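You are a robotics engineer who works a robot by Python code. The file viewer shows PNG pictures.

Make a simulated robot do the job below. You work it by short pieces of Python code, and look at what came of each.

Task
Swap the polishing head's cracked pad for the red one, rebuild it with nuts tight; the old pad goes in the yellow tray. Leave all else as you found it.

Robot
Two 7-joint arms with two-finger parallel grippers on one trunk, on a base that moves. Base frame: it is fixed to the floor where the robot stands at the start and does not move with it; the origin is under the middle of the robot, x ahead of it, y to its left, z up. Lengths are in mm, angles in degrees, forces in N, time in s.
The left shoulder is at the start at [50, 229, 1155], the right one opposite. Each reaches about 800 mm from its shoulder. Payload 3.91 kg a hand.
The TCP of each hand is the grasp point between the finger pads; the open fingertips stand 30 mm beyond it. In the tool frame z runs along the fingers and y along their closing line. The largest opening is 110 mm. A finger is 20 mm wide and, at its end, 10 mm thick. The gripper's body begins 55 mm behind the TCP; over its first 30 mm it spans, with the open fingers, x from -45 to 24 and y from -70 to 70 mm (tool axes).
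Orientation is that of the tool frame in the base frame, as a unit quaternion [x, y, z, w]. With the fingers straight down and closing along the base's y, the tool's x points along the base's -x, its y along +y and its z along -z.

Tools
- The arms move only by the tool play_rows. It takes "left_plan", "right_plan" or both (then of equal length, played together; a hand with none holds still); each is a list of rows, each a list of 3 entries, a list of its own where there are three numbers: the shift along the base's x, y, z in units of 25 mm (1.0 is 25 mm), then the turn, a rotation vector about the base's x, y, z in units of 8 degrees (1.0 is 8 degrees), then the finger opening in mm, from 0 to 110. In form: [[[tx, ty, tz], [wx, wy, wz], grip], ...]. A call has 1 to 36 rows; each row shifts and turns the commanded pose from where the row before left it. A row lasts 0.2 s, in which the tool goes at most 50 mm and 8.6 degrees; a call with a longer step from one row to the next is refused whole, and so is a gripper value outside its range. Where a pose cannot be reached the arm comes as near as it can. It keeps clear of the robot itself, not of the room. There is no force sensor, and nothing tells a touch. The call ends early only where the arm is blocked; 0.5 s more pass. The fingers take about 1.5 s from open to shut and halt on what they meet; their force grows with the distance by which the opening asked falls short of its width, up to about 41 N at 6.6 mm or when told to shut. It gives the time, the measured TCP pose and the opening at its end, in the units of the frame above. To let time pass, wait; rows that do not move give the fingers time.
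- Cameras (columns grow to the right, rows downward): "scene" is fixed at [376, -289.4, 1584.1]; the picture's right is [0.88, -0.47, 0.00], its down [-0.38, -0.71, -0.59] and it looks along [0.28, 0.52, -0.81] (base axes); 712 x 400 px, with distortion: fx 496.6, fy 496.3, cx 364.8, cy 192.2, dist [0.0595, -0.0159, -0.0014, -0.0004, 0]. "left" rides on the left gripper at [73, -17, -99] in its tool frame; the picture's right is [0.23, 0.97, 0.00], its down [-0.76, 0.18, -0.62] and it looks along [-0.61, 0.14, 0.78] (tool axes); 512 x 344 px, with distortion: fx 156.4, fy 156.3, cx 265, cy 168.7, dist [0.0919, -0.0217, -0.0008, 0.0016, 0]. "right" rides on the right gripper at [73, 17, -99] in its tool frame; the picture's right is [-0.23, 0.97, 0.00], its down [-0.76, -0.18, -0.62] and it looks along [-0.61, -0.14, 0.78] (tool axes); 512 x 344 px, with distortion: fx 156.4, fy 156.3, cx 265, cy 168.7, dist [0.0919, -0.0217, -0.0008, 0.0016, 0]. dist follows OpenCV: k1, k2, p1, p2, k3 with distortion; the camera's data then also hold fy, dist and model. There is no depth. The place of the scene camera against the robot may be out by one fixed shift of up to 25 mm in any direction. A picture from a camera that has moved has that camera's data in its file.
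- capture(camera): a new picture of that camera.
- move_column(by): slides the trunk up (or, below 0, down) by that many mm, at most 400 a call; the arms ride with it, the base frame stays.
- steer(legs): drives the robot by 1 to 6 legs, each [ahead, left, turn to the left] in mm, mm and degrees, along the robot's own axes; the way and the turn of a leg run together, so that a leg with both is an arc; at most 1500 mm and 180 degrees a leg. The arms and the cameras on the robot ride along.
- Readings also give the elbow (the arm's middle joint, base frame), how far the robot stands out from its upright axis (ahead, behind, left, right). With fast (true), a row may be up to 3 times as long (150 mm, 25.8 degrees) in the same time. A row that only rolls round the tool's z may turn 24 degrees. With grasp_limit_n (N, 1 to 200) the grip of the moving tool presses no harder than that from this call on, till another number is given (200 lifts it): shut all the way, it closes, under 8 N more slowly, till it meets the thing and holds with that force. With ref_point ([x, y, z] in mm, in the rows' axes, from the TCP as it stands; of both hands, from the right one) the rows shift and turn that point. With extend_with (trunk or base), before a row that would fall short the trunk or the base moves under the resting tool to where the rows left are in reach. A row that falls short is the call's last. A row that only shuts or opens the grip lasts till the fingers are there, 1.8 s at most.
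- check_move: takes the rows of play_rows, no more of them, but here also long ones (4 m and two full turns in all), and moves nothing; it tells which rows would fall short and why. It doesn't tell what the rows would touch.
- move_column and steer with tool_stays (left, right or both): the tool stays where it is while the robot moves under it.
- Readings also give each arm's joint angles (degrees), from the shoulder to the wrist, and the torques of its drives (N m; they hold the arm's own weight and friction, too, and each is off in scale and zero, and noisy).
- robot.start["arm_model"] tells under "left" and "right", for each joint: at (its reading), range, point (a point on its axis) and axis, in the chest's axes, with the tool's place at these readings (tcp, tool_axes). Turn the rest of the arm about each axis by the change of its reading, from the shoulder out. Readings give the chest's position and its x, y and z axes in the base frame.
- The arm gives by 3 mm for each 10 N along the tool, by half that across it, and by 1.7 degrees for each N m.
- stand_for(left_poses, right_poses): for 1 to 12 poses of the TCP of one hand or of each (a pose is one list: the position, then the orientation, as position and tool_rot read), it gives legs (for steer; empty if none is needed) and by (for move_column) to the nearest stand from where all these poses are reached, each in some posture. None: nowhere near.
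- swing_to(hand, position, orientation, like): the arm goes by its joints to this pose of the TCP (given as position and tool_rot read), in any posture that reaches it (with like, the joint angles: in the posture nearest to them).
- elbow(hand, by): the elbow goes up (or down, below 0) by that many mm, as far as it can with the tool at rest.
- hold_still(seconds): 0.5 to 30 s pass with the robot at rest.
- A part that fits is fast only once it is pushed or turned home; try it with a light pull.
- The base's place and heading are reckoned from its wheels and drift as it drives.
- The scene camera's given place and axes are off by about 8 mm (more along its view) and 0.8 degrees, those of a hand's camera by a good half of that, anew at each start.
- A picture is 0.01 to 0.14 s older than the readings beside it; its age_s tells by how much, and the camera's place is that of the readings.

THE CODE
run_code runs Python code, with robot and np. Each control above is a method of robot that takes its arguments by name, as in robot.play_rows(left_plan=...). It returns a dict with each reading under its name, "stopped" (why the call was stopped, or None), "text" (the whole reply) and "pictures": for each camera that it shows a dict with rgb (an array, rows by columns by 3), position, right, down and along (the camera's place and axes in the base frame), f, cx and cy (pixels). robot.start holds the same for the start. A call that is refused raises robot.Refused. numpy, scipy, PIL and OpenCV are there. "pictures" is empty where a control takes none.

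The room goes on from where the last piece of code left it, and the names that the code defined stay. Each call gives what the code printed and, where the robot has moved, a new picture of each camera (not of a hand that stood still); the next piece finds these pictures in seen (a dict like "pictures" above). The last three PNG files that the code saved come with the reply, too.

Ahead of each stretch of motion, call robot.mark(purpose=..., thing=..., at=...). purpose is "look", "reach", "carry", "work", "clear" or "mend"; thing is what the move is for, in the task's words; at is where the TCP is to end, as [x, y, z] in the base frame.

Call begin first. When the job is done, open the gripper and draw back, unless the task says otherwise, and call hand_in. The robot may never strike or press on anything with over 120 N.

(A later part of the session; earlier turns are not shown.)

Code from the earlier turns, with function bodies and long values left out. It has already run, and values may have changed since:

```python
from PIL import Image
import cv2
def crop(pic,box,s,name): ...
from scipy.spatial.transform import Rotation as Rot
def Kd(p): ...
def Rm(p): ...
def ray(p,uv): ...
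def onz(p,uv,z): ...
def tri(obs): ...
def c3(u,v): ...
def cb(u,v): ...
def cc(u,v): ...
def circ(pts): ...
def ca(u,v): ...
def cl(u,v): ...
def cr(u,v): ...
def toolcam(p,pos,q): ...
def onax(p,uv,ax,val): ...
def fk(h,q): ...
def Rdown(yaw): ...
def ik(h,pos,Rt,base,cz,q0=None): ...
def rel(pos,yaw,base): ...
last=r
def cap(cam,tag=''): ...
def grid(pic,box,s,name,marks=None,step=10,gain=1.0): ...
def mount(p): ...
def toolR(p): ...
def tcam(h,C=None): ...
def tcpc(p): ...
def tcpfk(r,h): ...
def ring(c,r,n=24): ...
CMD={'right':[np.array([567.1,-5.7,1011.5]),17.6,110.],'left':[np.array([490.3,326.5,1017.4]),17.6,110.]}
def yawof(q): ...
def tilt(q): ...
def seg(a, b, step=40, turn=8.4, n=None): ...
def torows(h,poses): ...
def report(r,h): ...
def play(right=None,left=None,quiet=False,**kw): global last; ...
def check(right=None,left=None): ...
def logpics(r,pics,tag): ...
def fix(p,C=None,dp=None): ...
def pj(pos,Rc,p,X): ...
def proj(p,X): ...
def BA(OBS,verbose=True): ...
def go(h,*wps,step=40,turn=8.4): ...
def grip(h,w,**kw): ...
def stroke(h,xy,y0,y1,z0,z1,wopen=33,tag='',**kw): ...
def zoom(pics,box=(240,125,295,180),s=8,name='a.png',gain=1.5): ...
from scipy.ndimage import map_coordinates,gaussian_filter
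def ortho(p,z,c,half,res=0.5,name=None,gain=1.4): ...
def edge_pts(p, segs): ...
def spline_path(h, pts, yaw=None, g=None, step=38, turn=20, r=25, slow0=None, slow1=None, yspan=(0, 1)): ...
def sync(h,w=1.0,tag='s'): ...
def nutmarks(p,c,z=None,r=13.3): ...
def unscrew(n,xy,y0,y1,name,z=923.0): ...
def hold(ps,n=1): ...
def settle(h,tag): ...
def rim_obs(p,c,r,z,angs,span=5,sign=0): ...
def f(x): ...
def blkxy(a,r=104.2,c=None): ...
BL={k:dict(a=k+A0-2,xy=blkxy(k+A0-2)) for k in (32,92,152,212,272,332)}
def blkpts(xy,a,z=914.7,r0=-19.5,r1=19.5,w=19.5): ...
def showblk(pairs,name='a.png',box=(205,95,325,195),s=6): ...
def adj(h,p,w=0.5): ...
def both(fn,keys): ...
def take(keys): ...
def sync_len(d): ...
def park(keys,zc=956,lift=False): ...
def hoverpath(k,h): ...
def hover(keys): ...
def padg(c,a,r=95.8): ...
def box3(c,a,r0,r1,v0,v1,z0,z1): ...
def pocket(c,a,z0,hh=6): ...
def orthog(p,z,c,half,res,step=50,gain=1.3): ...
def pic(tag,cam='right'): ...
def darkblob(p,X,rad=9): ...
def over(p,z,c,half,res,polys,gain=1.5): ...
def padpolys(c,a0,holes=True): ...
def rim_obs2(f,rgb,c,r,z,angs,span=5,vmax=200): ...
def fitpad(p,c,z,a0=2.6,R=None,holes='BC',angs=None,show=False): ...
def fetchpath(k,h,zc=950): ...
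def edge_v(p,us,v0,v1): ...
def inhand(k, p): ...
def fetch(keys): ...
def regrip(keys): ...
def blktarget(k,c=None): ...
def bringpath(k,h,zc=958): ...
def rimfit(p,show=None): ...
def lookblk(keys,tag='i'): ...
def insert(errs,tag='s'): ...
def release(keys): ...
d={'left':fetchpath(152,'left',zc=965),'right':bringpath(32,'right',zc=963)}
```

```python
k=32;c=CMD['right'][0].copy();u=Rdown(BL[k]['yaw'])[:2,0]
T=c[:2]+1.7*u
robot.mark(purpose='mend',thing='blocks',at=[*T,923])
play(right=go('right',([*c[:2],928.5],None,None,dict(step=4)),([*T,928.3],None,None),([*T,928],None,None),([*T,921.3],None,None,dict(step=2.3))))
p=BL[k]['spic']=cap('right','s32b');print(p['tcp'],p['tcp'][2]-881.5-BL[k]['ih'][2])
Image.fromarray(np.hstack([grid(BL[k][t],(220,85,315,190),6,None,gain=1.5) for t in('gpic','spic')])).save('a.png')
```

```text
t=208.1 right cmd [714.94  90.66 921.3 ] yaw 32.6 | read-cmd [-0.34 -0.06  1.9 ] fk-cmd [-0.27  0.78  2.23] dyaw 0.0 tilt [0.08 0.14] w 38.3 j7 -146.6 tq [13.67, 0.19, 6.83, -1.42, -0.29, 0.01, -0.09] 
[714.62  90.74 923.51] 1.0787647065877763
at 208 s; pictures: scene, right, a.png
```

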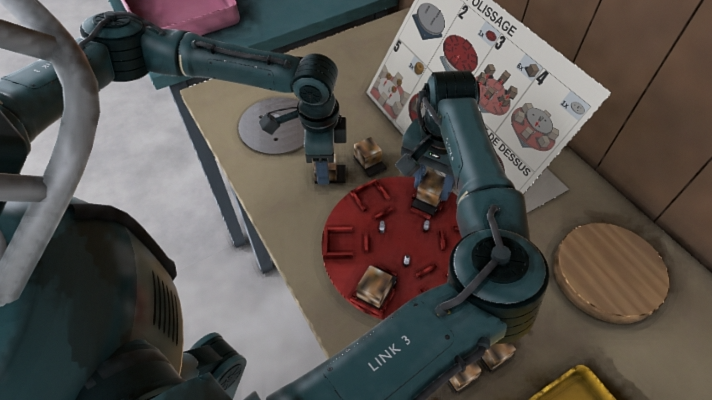

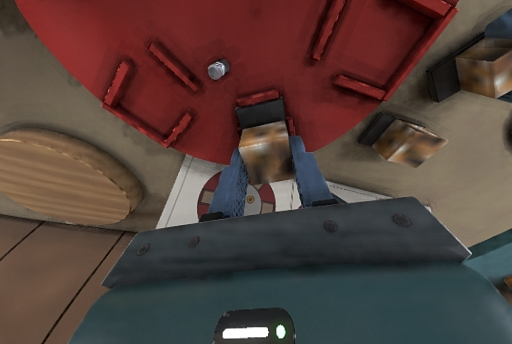

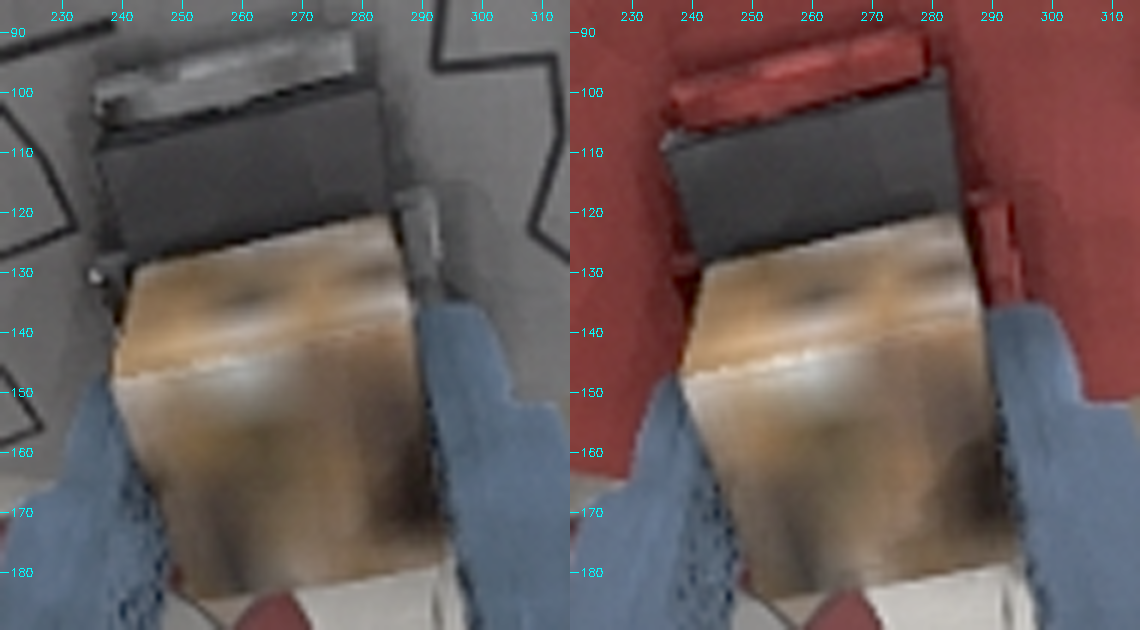

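```python
def tortho(p,zw,xr=(-45,85),yr=(-80,80),res=.4):
    tc=tcam(p['cam']);x=np.arange(xr[1],xr[0],-res);y=np.arange(yr[0],yr[1],res);X,Y=np.meshgrid(x,y,indexing='ij')
    uv=proj(tc,np.c_[X.ravel(),Y.ravel(),np.full(X.size,p['tcp'][2]-zw)]).astype(np.float32)
    return cv2.remap(np.ascontiguousarray(p['rgb']),uv[:,0].reshape(X.shape),uv[:,1].reshape(X.shape),cv2.INTER_CUBIC)
def regist(p,ref,zw=879):
    # shift (tool x,y) of the pad in p against the pad in ref
    out=[]
    for q in (p,ref):
        im=tortho(q,zw).astype(float);red=(im[...,0]-im[...,1])/(im[...,0]+im[...,1]+20);gb=(im[...,1]-im[...,2])/(im[...,1]+im[...,2]+20)
        m=((red>.2)&(np.abs(gb)<.09)).astype(np.uint8);m=cv2.erode(cv2.morphologyEx(m,cv2.MORPH_CLOSE,np.ones((9,9))),np.ones((5,5))).astype(float)
        g=np.log(im[...,0]+10);g=gaussian_filter(g*m,1.2)/(gaussian_filter(m,1.2)+1e-6)-gaussian_filter(g*m,7)/(gaussian_filter(m,7)+1e-6)
        out.append((g*m,m))
    (a,ma),(b,mb)=out;sc=np.zeros((25,25))
    for i in range(-12,13):
        for j in range(-12,13):
            a2=np.roll(a,(-i,-j),(0,1));m=np.roll(ma,(-i,-j),(0,1))*mb
            sc[i+12,j+12]=(a2*b*m).sum()/np.sqrt((a2**2*m).sum()*(b**2*m).sum())
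    i,j=np.unravel_index(sc.argmax(),sc.shape);i=np.clip(i,1,23);j=np.clip(j,1,23)
    di=.5*(sc[i-1,j]-sc[i+1,j])/(sc[i-1,j]-2*sc[i,j]+sc[i+1,j]);dj=.5*(sc[i,j-1]-sc[i,j+1])/(sc[i,j-1]-2*sc[i,j]+sc[i,j+1])
    return np.array([-(i-12+di)*.4,(j-12+dj)*.4]),sc.max()
REF={'left':212,'right':32}
def aim(k,p):
    h=BL[k]['h'];r=REF[h];s,q=regist(p,BL[r]['spic'])
    s=s-[BL[k]['ih'][1]-BL[r]['ih'][1],0]
    return Rdown(BL[k]['yaw'])[:2,:2]@s,q
print('32 hover',aim(32,BL[32]['ipic']),'moved',BL[32]['spic']['tcp']-BL[32]['ipic']['tcp'])
print('32 jam',aim(32,pic('s32')),'moved',BL[32]['spic']['tcp']-pic('s32')['tcp'])
print('212 hover',aim(212,BL[212]['ipic']),'moved',BL[212]['spic']['tcp']-BL[212]['ipic']['tcp'])
release([32])
d={'right':fetchpath(332,'right',zc=965)}
robot.mark(purpose='reach',thing='blocks',at=[*BL[332]['park'],868])
assert 'every row' in check(**d)
play(**d)
regrip([332,152])
```

```text
32 hover (array([-1.43, -1.27]), np.float64(0.8093238370815514)) moved [-1.3  -1.58 -9.04]
32 jam (array([-1.58, -0.68]), np.float64(0.8267985647795544)) moved [-1.34 -0.57 -3.75]
212 hover (array([ 0.77, -0.2 ]), np.float64(0.7361929286358182)) moved [ 1.3  -0.22 -7.92]
every row is in reach
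t=213.2 right cmd [ 661.53 -170.86  868.2 ] yaw -87.4 | read-cmd [-1.33 -1.34 -1.5 ] fk-cmd [-2.3  -1.71  0.41] dyaw -0.2 tilt [0.08 0.08] w 53.2 j7 -30.8 tq [9.58, -0.83, 7.31, -0.52, 0.1, -0.07, 0.01] 
t=214.2 right cmd [ 661.53 -170.86  868.2 ] yaw -87.4 | read-cmd [-1.23 -1.24 -1.5 ] fk-cmd [-2.37 -1.24  0.47] dyaw -0.2 tilt [0.08 0.08] w 38.4 j7 -30.8 tq [9.75, -0.2, 7.16, -0.5, 0.14, -0.06, -0.02] 
t=214.2 left cmd [589.68 259.71 868.2 ] yaw -27.4 | read-cmd [-1.48  1.69  0.4 ] fk-cmd [-2.39  1.65  1.3 ] dyaw 0.1 tilt [0.05 0.22] w 38.4 j7 11.7 tq [18.77, 0.97, 4.07, -0.04, 0.07, -0.05, -0.04] 
332 edge px [127.3 126.2 124.4 123.3 121.4] [125.3 123.4 122.2 120.5 119.3] x 20.54 22.96 z 41.7 40.9
152 edge px [123.2 124.7 126.4 127.5 128.8] [124.5 126.4 127.6 129.  130.3] x 19.59 16.77 z 39.0 42.3
at 214 s; pictures: scene, right, left, a.png
```

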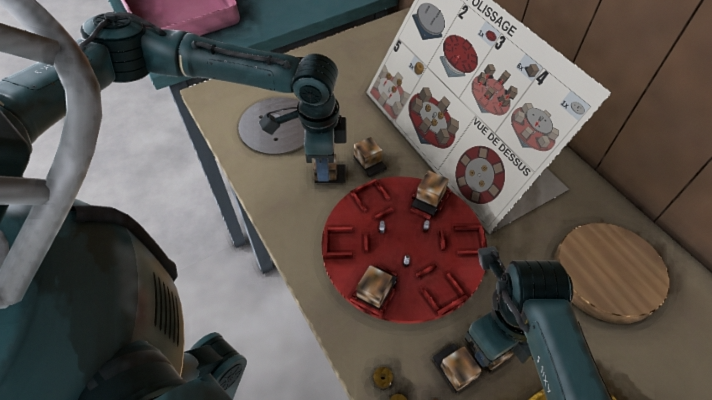

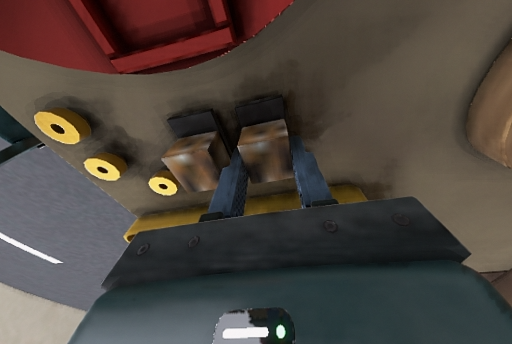

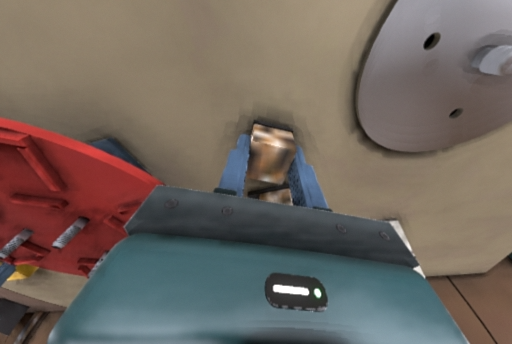

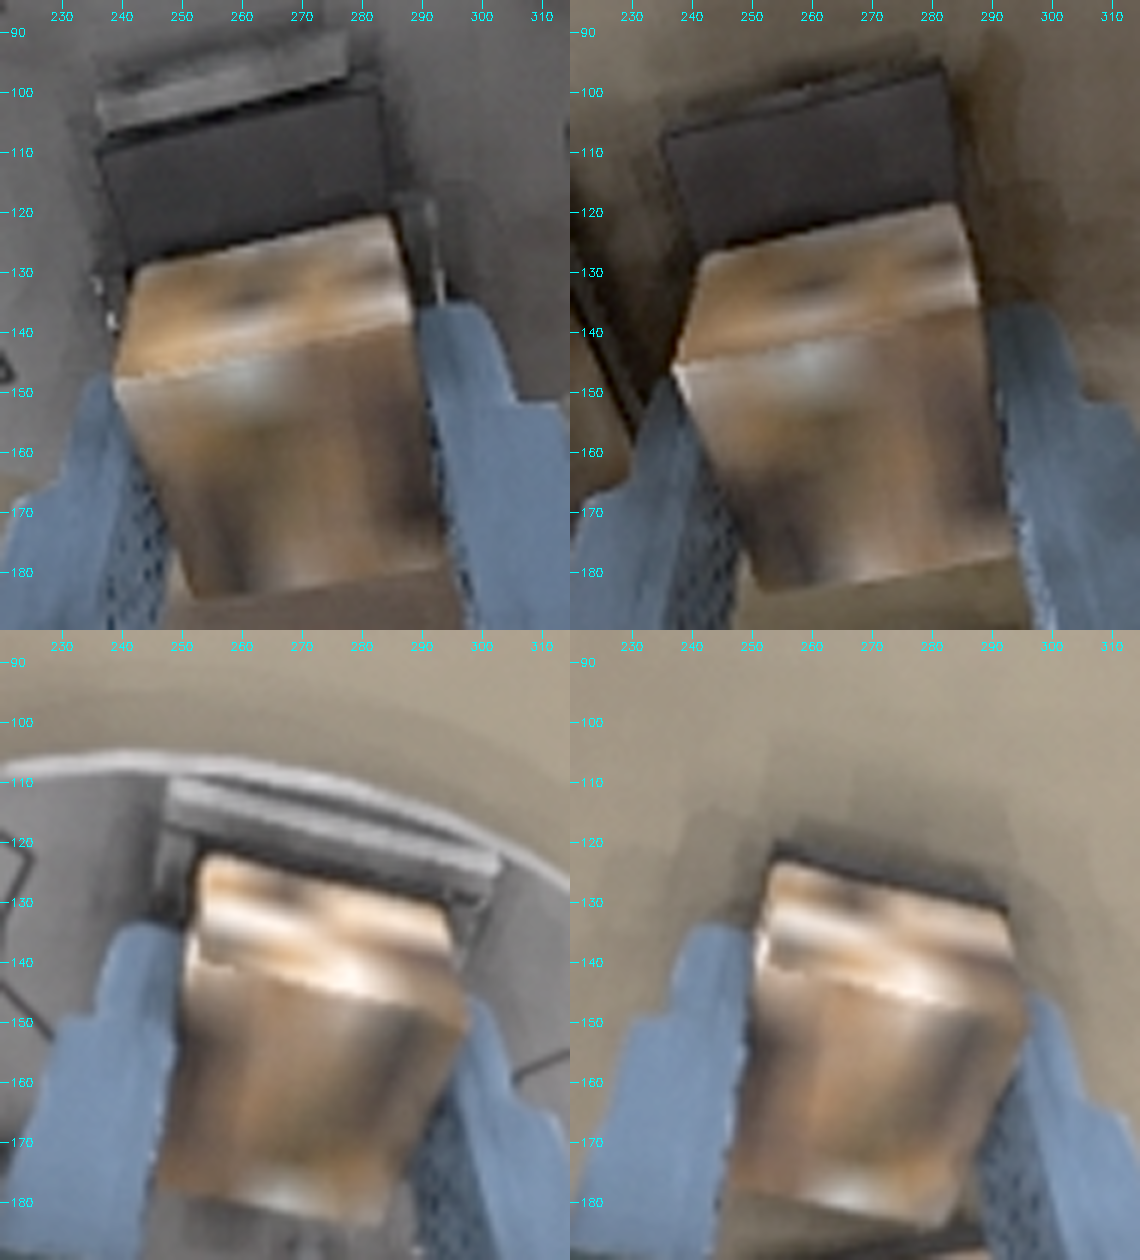

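```python
PC=np.array([625.8,33.8])
def bring(keys):
    d=both(lambda k,h:bringpath(k,h,zc=960),keys)
    assert 'every row' in check(**d)
    robot.mark(purpose='carry',thing='blocks',at=[*BL[keys[0]]['xy'],923])
    play(**d);lookblk(keys)
    for k in keys: BL[k]['aim']=aim(k,BL[k]['ipic']);print(k,'aim',BL[k]['aim'])
bring([332,152])
```

```text
every row is in reach
t=217.9 right cmd [721.6  -15.96 932.5 ] yaw -27.4 | read-cmd [-1.5  -0.74 -1.3 ] fk-cmd [-1.16 -1.29 -1.95] dyaw -0.1 tilt [-0.03 -0.11] w 38.4 j7 -88.5 tq [13.23, -0.01, 7.99, -1.14, 0.12, -0.08, 0.06] 
t=217.9 left cmd [531.17  82.95 932.5 ] yaw -27.4 | read-cmd [ 1.73  2.55 -0.1 ] fk-cmd [ 0.66  2.02 -0.88] dyaw 0.1 tilt [0.05 0.22] w 38.4 j7 41.2 tq [18.26, 0.27, 4.55, -0.49, 0.07, -0.06, -0.03] 
rim [627.12  34.93 133.  ] n 24 [0, 9, 237, 246, 255, 294, 303, 351] res 0.28
332 pose [720.72 -17.26 930.83] go by (rim) [2.2  2.42] go by (readings) [0.88 1.3 ]
rim [623.81  35.11 132.37] n 24 [66, 75, 114, 123, 132, 171, 180, 189] res 0.5
152 pose [532.35  84.73 931.78] go by (rim) [-3.16 -0.46] go by (readings) [-1.18 -1.77]
332 aim (array([-0.54,  3.16]), np.float64(0.5748752786165382))
152 aim (array([-0.79, -0.42]), np.float64(0.7878454925776903))
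at 218 s; pictures: scene, right, left, a.png
```

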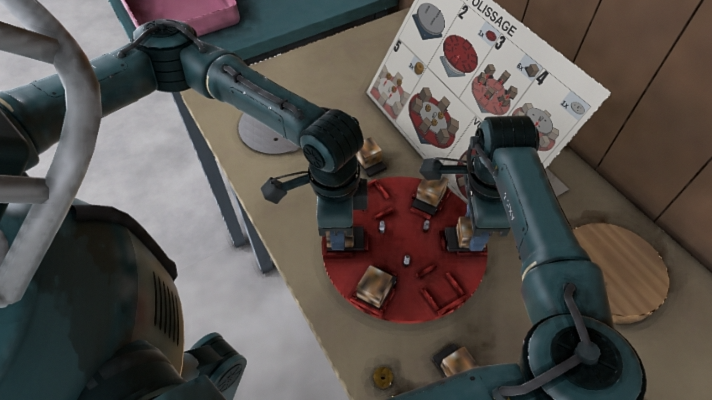

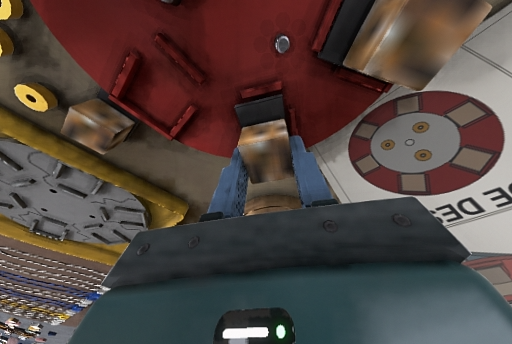

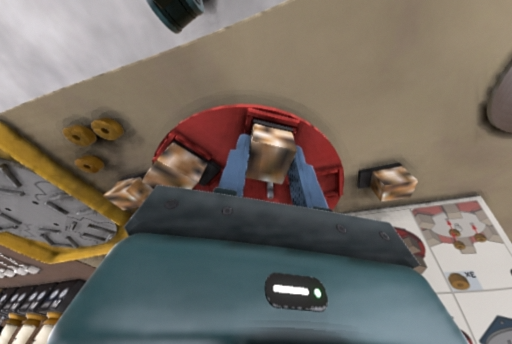

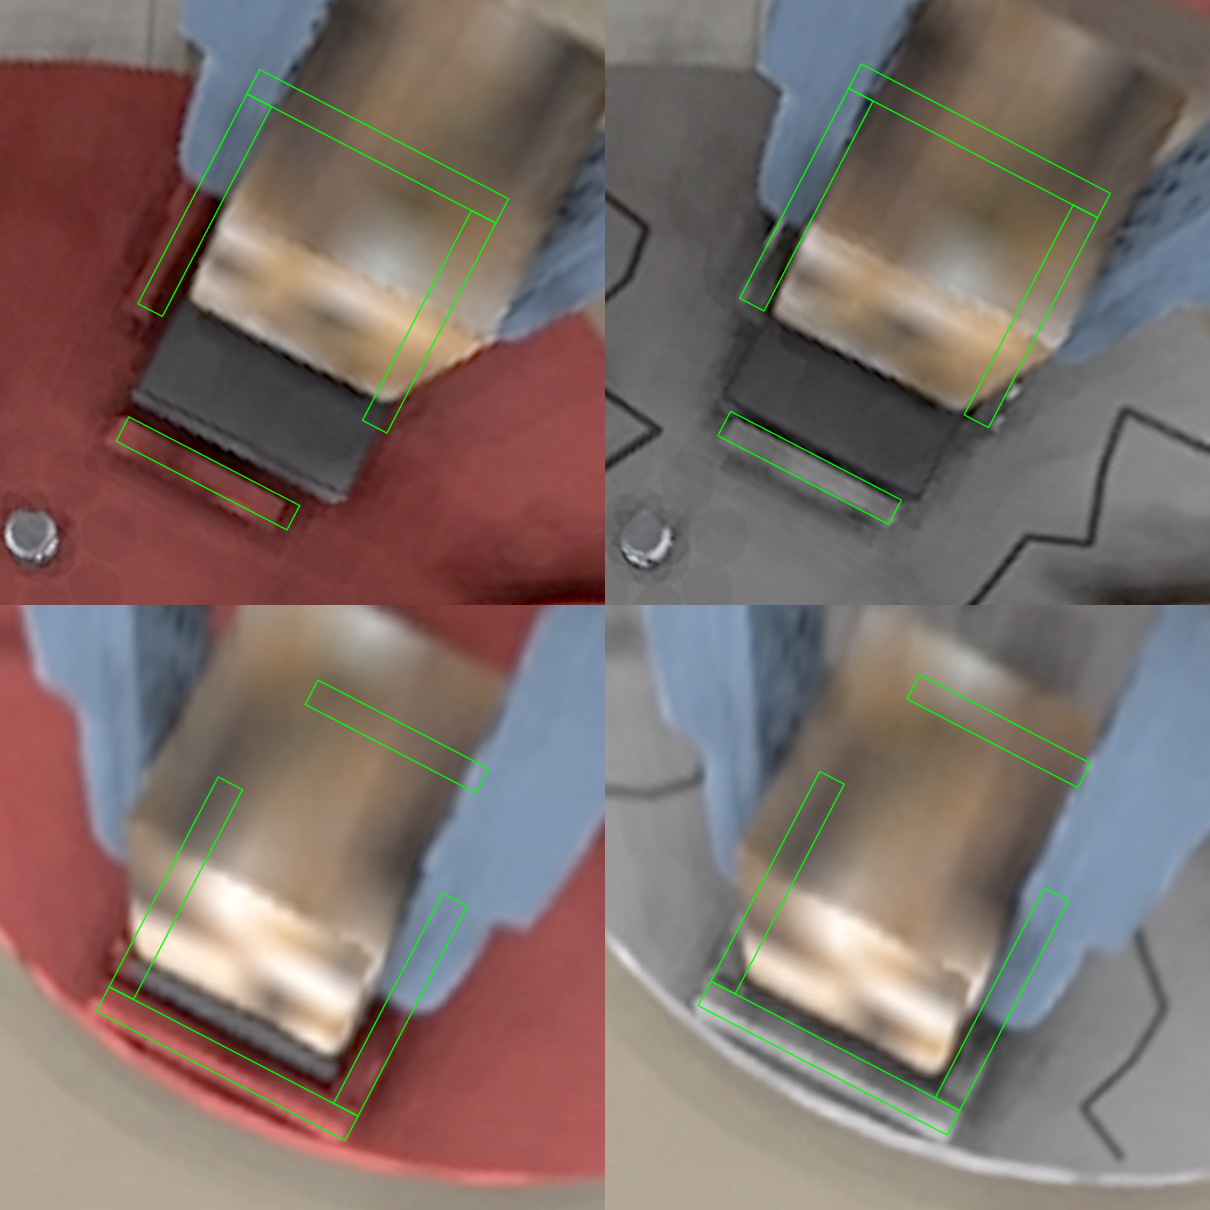

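```python
insert({332:np.array([-0.2,3.1]),152:np.array([-0.9,-0.5])})
for k in (332,152): print(k,aim(k,BL[k]['spic']))
```

```text
t=219.3 right cmd [721.4  -12.86 921.76] yaw -27.4 | read-cmd [ 0.7  -0.84  1.14] fk-cmd [-0.93 -1.28  0.29] dyaw -0.1 tilt [0.25 0.06] w 38.4 j7 -88.5 tq [11.76, -1.13, 6.88, -0.89, 0.54, 0.35, 0.02] 
t=219.3 left cmd [530.27  82.45 922.63] yaw -27.4 | read-cmd [-0.17  0.75  5.07] fk-cmd [0.1  1.85 4.17] dyaw 0.1 tilt [ 0.22 -0.05] w 38.4 j7 41.5 tq [12.5, -0.19, 1.58, 0.17, 0.93, -0.4, -0.04] 
332 seat [721.66 -14.21 922.37] height over expected -0.1
152 seat [530.17  83.81 927.05] height over expected 3.3
332 (array([-0.89,  0.65]), np.float64(0.5667312486856245))
152 (array([0.05, 0.47]), np.float64(0.7161957232389605))
at 219 s; pictures: scene, right, left, a.png
```

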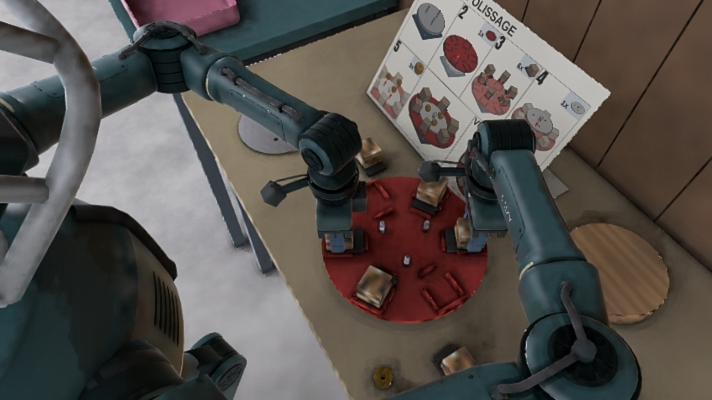

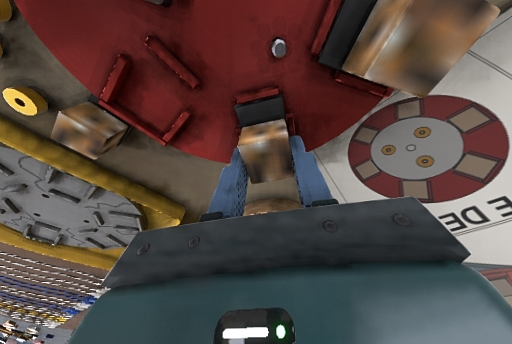

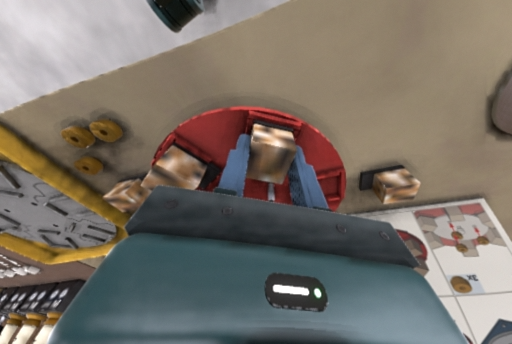

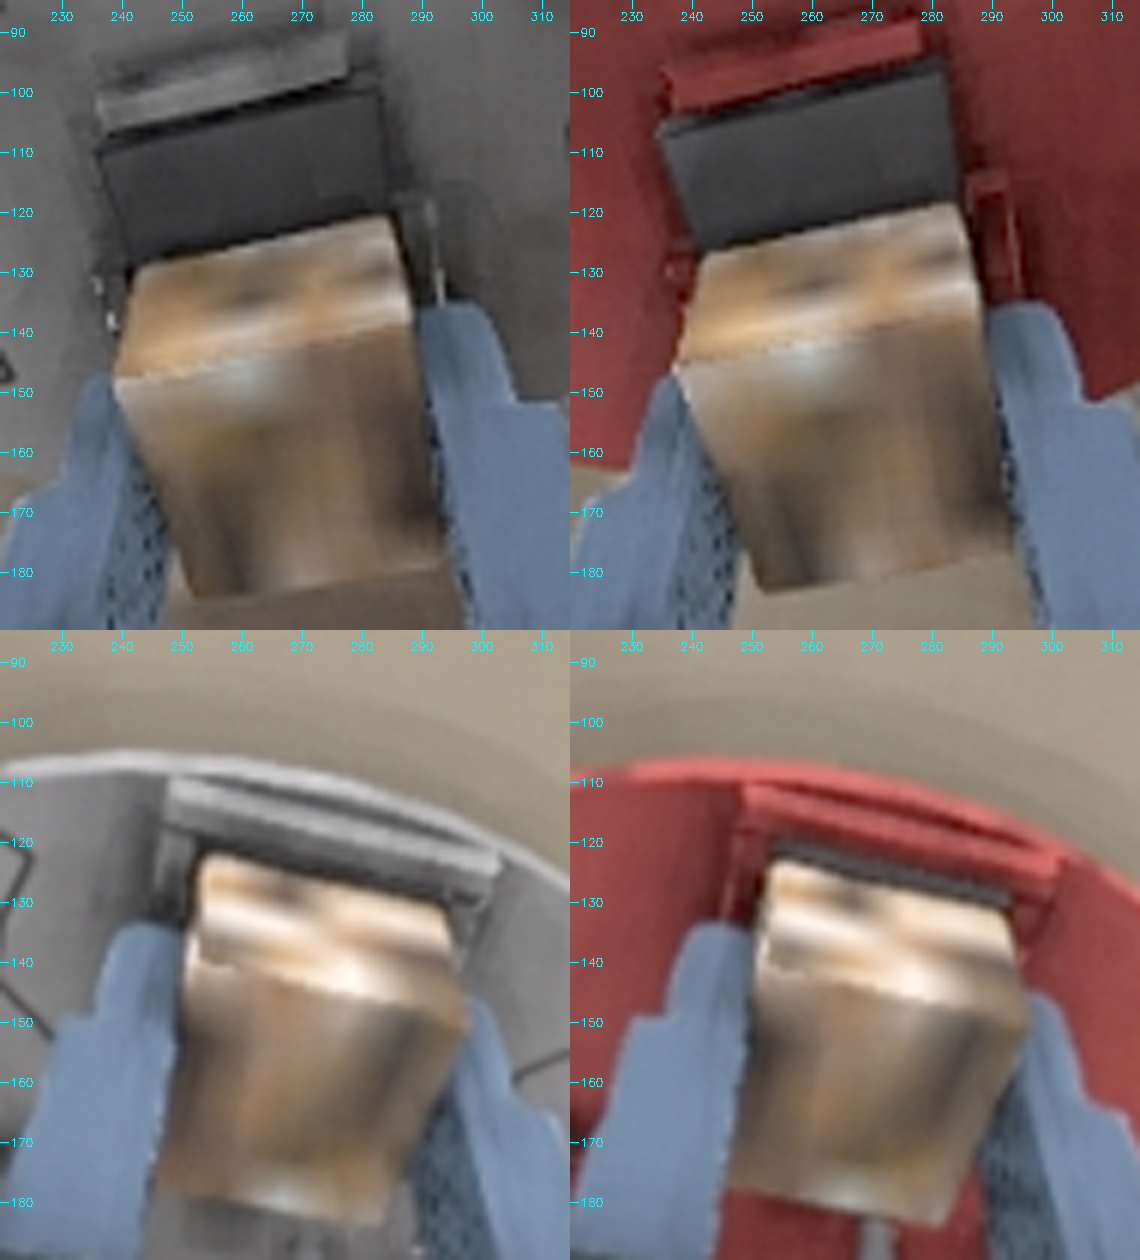

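```python
def tview(p,xface,zw=879.7,inward=False):
    res=.16;xr=(-15,40) if not inward else (5,60);yr=(-34,34)
    im=tortho(p,zw,xr,yr,res);im=np.clip(255*(im/255.)**(1/1.5),0,255).astype(np.uint8).copy()
    f=lambda x,y:(int(round((y-yr[0])/res)),int(round((xr[1]-x)/res)))
    if not inward:
        for x in (xface+3.6,xface+8.6): cv2.line(im,f(x,-33),f(x,-27),(0,255,0),1);cv2.line(im,f(x,27),f(x,33),(0,255,0),1);cv2.line(im,f(x,-2),f(x,2),(0,255,0),1)
        for y in (-25.5,-20.5,20.5,25.5): cv2.line(im,f(xface+14,y),f(xface+10,y),(0,255,0),1);cv2.line(im,f(xface-6,y),f(xface-3,y),(0,255,0),1)
    cv2.putText(im,p['tag'],(3,12),0,.45,(255,255,0),1)
    return im
x92=inhand(92,BL[92]['ppic'])[0]
ims=[tview(BL[92]['gpic'],x92),tview(BL[152]['gpic'],19.59),tview(BL[212]['gpic'],18.58),tview(BL[212]['spic'],18.55),tview(BL[152]['ipic'],16.85),tview(BL[152]['spic'],16.85)]
Image.fromarray(np.vstack([np.hstack(ims[:3]),np.hstack(ims[3:])])).save('a.png')
def wrench(h,r1,tq0):
    q=r1[h+'_joint angles'];a,Rt,pts=fk(h,q);J=[]
    for i in range(7):
        q2=list(q);q2[i]+=.01;a2,R2_,_=fk(h,q2);w=Rot.from_matrix(R2_@Rt.T).as_rotvec()/np.radians(.01)
        J.append(np.r_[Rt.T@(a2-a)/1000/np.radians(.01),Rt.T@w])
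    W=1/np.array([.4,.5,.2,.25,.07,.06,.04]);d=np.array(r1[h+'_joint torques'])-tq0
    return np.linalg.lstsq(np.array(J)*W[:,None],-d*W,rcond=None)[0]
print(wrench('left',last,np.array([18.26,.27,4.55,-.4,.07,-.06,-.03])))
```

```text
92 edge px [123.5 125.4 126.7 128.2 129.3] [124.4 126.3 127.5 128.6 130.1] x 18.23 17.97 z 40.9 39.8
[-3.34  2.21 -8.89 -0.06 -0.19 -0.01]
at 219 s; pictures: a.png
```

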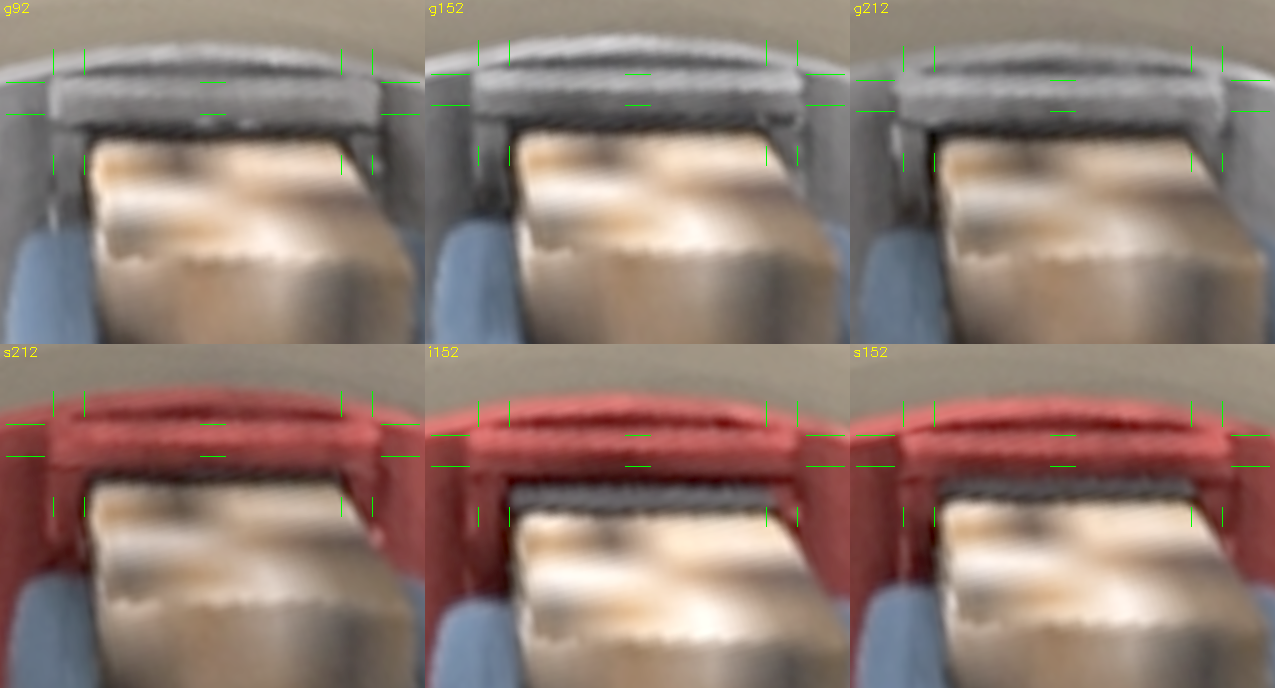

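```python
k=152;c=CMD['left'][0].copy();Rt=Rdown(BL[k]['yaw'])[:2,:2]
T=c[:2]+Rt@[0.0,0.8]
robot.mark(purpose='mend',thing='blocks',at=[*T,923])
play(left=go('left',([*c[:2],927],None,None,dict(step=4)),([*T,926.8],None,None),([*T,926.5],None,None),([*T,922],None,None,dict(step=2.3))))
p=BL[k]['spic']=cap('left','s152b');print(p['tcp'],p['tcp'][2]-881.5-BL[k]['ih'][2],aim(k,p))
Image.fromarray(np.hstack([tview(BL[212]['spic'],18.55),tview(pic('s152','left'),16.85),tview(p,16.85)])).save('a.png')
```

```text
t=220.8 left cmd [530.64  83.16 922.  ] yaw -27.4 | read-cmd [-0.04  1.54  2.3 ] fk-cmd [-0.11  0.77  1.65] dyaw 0.2 tilt [ 0.22 -0.05] w 38.4 j7 41.5 tq [14.75, 0.49, 2.12, -0.15, 0.6, -0.77, -0.03] 
[530.96  84.05 923.79] 0.015939399456556202 (array([0.2 , 0.62]), np.float64(0.7298662809631123))
at 221 s; pictures: scene, left, a.png
```

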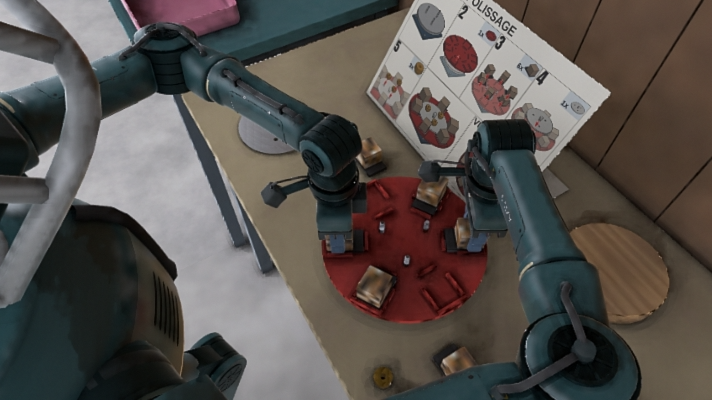

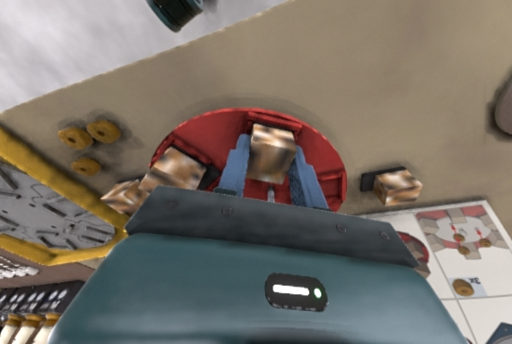

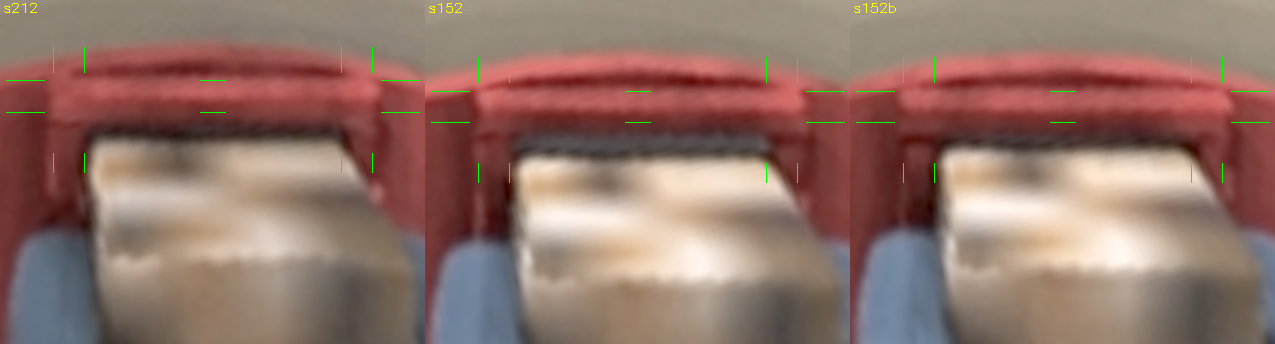

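```python
release([332,152])
d=both(lambda k,h:fetchpath(k,h,zc=965),[272,92])
robot.mark(purpose='reach',thing='blocks',at=[*BL[272]['park'],868])
assert 'every row' in check(**d)
play(**d)
regrip([272,92])
PC=np.array([626.0,34.5])
bring([272,92])
```

```text
every row is in reach
t=224.6 right cmd [ 599.79 -171.42  868.2 ] yaw -87.4 | read-cmd [ 0.01 -0.38 -1.5 ] fk-cmd [-1.85 -0.27 -0.21] dyaw -0.3 tilt [-0.08  0.08] w 53.5 j7 -21.5 tq [8.83, 0.45, 7.41, 0.26, 0.14, -0.01, -0.02] 
t=224.6 left cmd [679.16 255.18 868.2 ] yaw -87.4 | read-cmd [-0.86  3.52  0.7 ] fk-cmd [-1.84  3.76  0.81] dyaw -0.0 tilt [-0.16 -0.  ] w 53.3 j7 -63.4 tq [22.05, 0.87, 3.14, 0.06, 0.09, -0.03, -0.01] 
t=225.3 right cmd [ 599.79 -171.42  868.2 ] yaw -87.4 | read-cmd [ 0.01 -0.48 -1.3 ] fk-cmd [-0.99  0.21  0.85] dyaw -0.2 tilt [-0.08  0.08] w 38.6 j7 -21.5 tq [8.49, 0.06, 6.93, -0.04, 0.19, -0.12, -0.05] 
t=225.3 left cmd [679.16 255.18 868.2 ] yaw -87.4 | read-cmd [-0.56  3.62  0.4 ] fk-cmd [-1.16  3.84  0.52] dyaw 0.2 tilt [-0.08  0.08] w 38.4 j7 -63.5 tq [21.42, -0.24, 3.09, -0.21, 0.25, 0.01, -0.04] 
272 edge px [126.6 125.4 123.6 122.3 121.1] [126.4 125.2 123.4 122.2 120.5] x 21.12 21.49 z 41.8 41.5
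92 edge px [123.5 125.4 126.7 128.2 129.3] [117.  118.4 119.9 121.3 122.6] x 18.23 24.25 z 40.9 41.7
every row is in reach
t=228.0 right cmd [630.74 -71.88 932.5 ] yaw -87.4 | read-cmd [-2.04 -1.92  0.3 ] fk-cmd [-2.01 -2.04 -0.42] dyaw -0.2 tilt [-0.08  0.08] w 38.6 j7 -15.3 tq [11.68, -0.8, 8.4, -0.53, 0.21, -0.01, 0.0] 
t=228.0 left cmd [621.59 133.55 932.5 ] yaw -87.4 | read-cmd [-1.19  2.45 -2.2 ] fk-cmd [-0.86  3.15 -2.29] dyaw 0.2 tilt [-0.24  0.08] w 38.4 j7 -38.4 tq [21.51, 0.13, 4.16, -0.25, 0.04, -0.04, -0.09] 
rim [626.52  34.61 133.57] n 23 [177, 192, 231, 240, 249, 294, 303, 312] res 0.18
272 pose [628.37 -73.81 932.72] go by (rim) [2.89 2.04] go by (readings) [2.37 1.93]
rim [625.34  35.41 133.72] n 20 [48, 57, 66, 75, 114, 123, 132] res 0.25
92 pose [620.51 136.05 930.01] go by (rim) [ 0.42 -1.59] go by (readings) [ 1.08 -2.5 ]
272 aim (array([2.08, 3.85]), np.float64(0.4935976845574516))
92 aim (array([ 2.15, -2.26]), np.float64(0.4548540008068012))
at 228 s; pictures: scene, right, left, a.png
```

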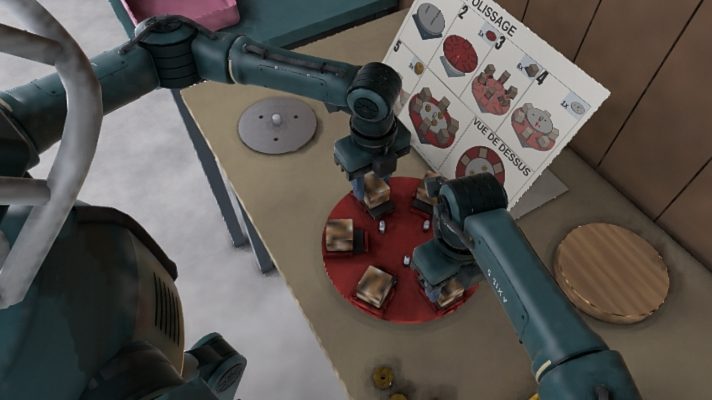

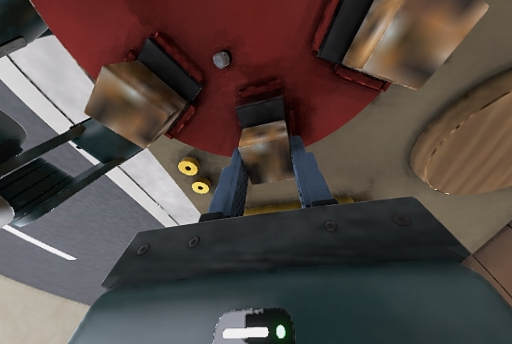

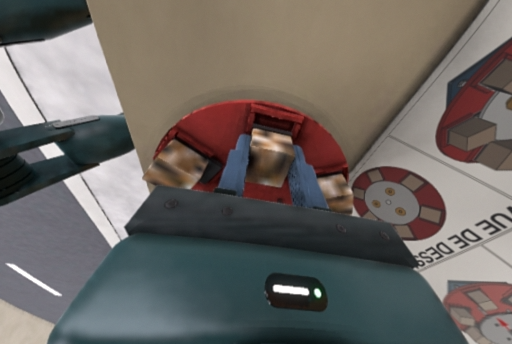

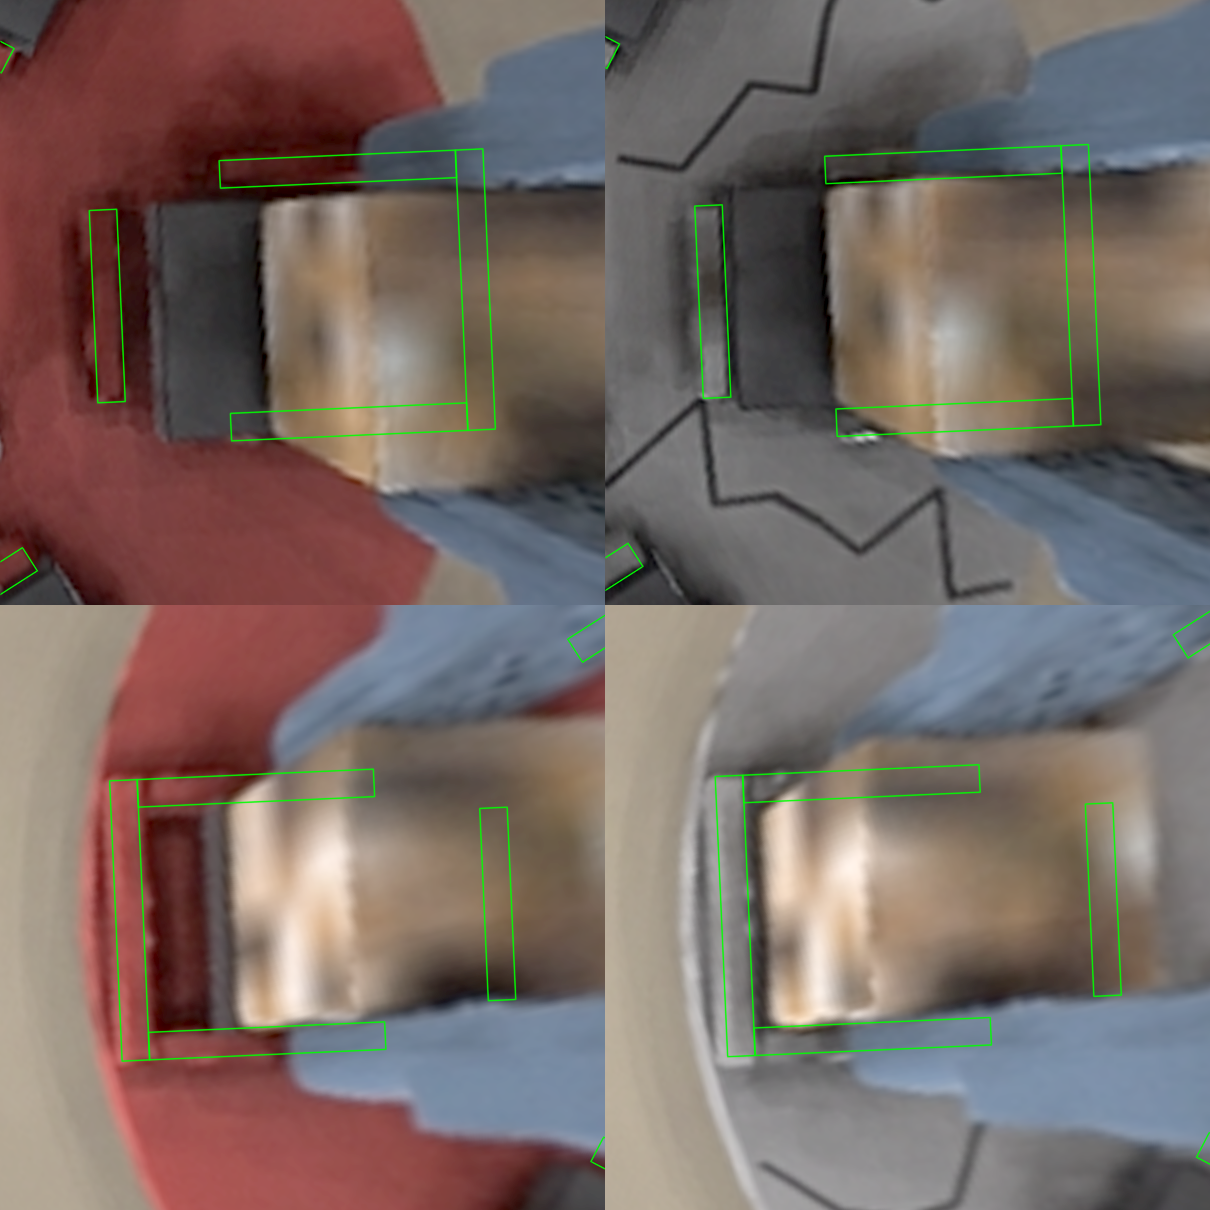

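```python
def inhand2(k,p,z1):
    tc=tcam(BL[k]['h']);uv=proj(tc,np.array([[15.5,y,42.] for y in (-12,-6,0,6,12)]))
    e=edge_v(p,uv[:,0],uv[:,1]-3.5,uv[:,1]+4);x=[onz(tc,(u,v),z1)[0] for u,v in zip(uv[:,0],e)];print(e,np.round(x,2));return np.median(x)
x0,_,z1=BL[92]['ih'];x1=inhand2(92,BL[92]['ipic'],z1);inhand2(92,BL[92]['rpic'],z1);BL[92]['ih']=(x0,x1,z1)
_to=tortho
def aim2(k,p,refs):
    global tortho
    tortho=lambda q,zw:_to(q,zw,(-25,62),(-38,38));out=[]
    for r in refs:
        s,q=regist(p,BL[r]['spic']);s=s-[BL[k]['ih'][1]-BL[r]['ih'][1],0];out.append(Rdown(BL[k]['yaw'])[:2,:2]@s);print(k,r,out[-1],round(q,2))
    tortho=_to;return np.mean(out,0)
aim2(92,BL[92]['ipic'],[212,152]);aim2(272,BL[272]['ipic'],[32,332])
print(blktarget(92)-BL[92]['ipic']['tcp'][:2])
def tview2(p,xface,zw=879.7):
    res=.16;xr=(5,60);yr=(-34,34)
    im=tortho(p,zw,xr,yr,res);im=np.clip(255*(im/255.)**(1/1.9),0,255).astype(np.uint8).copy()
    f=lambda x,y:(int(round((y-yr[0])/res)),int(round((xr[1]-x)/res)))
    for x in (xface+20,xface+25): cv2.line(im,f(x,-28),f(x,-22),(0,255,0),1);cv2.line(im,f(x,22),f(x,28),(0,255,0),1)
    for y in (-17.5,17.5): cv2.line(im,f(xface+32,y),f(xface+28,y),(0,255,0),1)
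    for y in (20.5,25.5): cv2.line(im,f(xface+9,y),f(xface+5,y),(0,255,0),1)
    cv2.putText(im,p['tag'],(3,12),0,.45,(255,255,0),1);return im
Image.fromarray(np.vstack([np.hstack([tview(BL[k][t],BL[k]['ih'][1]) for k,t in ((212,'spic'),(152,'spic'),(92,'ipic'))]),np.hstack([tview2(BL[k][t],BL[k]['ih'][1]) for k,t in ((32,'spic'),(332,'spic'),(272,'ipic'))])])).save('a.png')
```

```text
[128.74 130.44 131.52 133.07 134.4 ] [12.85 12.53 12.81 12.59 12.58]
[128.74 130.44 131.42 133.07 134.4 ] [12.85 12.53 12.91 12.59 12.58]
92 212 [1.46 9.14] 0.62
92 152 [ 0.62 -0.61] 0.51
272 32 [1.39 3.32] 0.59
272 332 [0.57 2.68] 0.55
[0.55 9.15]
at 228 s; pictures: a.png
```

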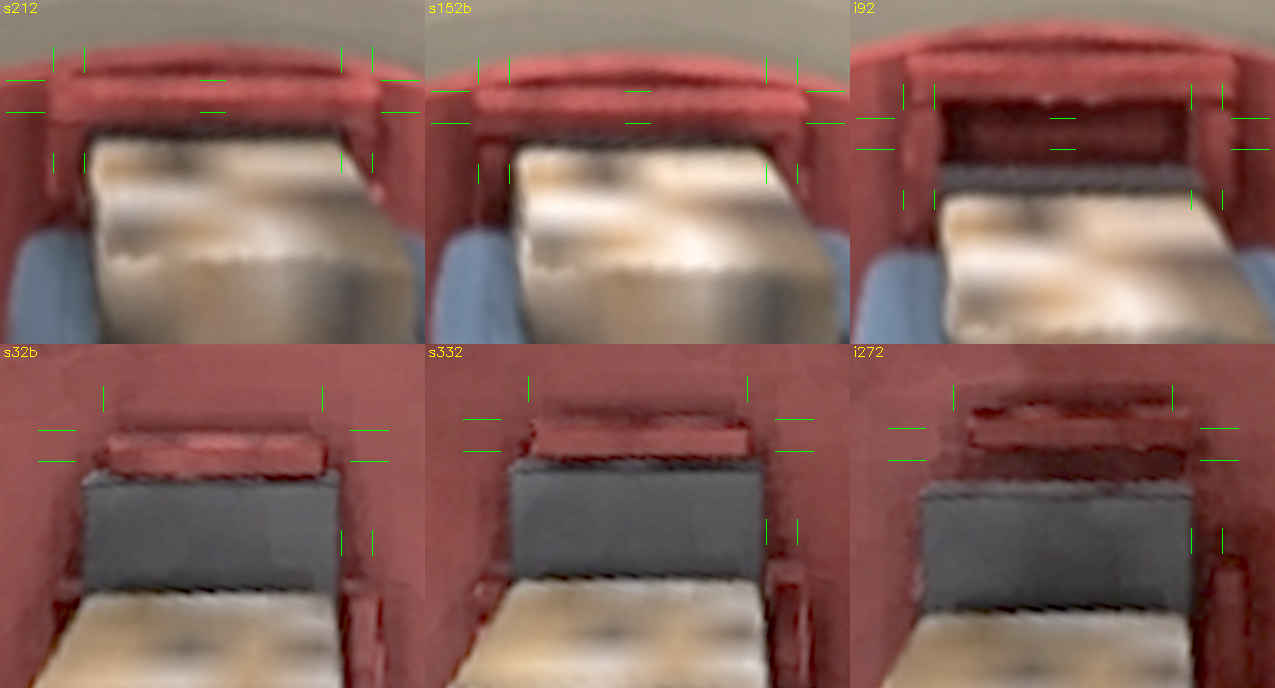

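```python
play(left=hold(go('left',(CMD['left'][0]+[0.9,9.3,0],None,None,dict(step=4)))),right=go('right',(CMD['right'][0]+[1.85,3.5,-1.5],None,None,dict(step=2))))
for k in (92,272): BL[k]['ipic']=cap(BL[k]['h'],'j%d'%k);print(BL[k]['ipic']['tcp'])
aim2(92,BL[92]['ipic'],[212,152]);aim2(272,BL[272]['ipic'],[32,332])
Image.fromarray(np.vstack([np.hstack([tview(BL[k][t],BL[k]['ih'][1]) for k,t in ((212,'spic'),(152,'spic'),(92,'ipic'))]),np.hstack([tview2(BL[k][t],BL[k]['ih'][1]) for k,t in ((32,'spic'),(332,'spic'),(272,'ipic'))])])).save('a.png')
```

```text
t=228.8 right cmd [632.59 -68.38 931.  ] yaw -87.4 | read-cmd [-0.69 -1.42  0.9 ] fk-cmd [-0.02 -1.72  0.16] dyaw -0.2 tilt [-0.08  0.08] w 38.6 j7 -15.5 tq [11.69, -1.41, 8.55, -1.27, 0.14, -0.01, -0.01] 
t=228.8 left cmd [622.49 142.85 932.5 ] yaw -87.4 | read-cmd [-1.69  2.75 -2.3 ] fk-cmd [-0.36  1.42 -0.64] dyaw 0.2 tilt [-0.24  0.08] w 38.4 j7 -39.2 tq [21.04, 0.34, 4.32, -0.41, 0.14, -0.09, -0.1] 
[621.53 144.67 930.93]
[632.29 -69.77 931.64]
92 212 [0.68 1.39] 0.75
92 152 [-0.07  1.53] 0.68
272 32 [0.05 0.23] 0.58
272 332 [-0.74 -0.34] 0.54
at 229 s; pictures: scene, right, left, a.png
```

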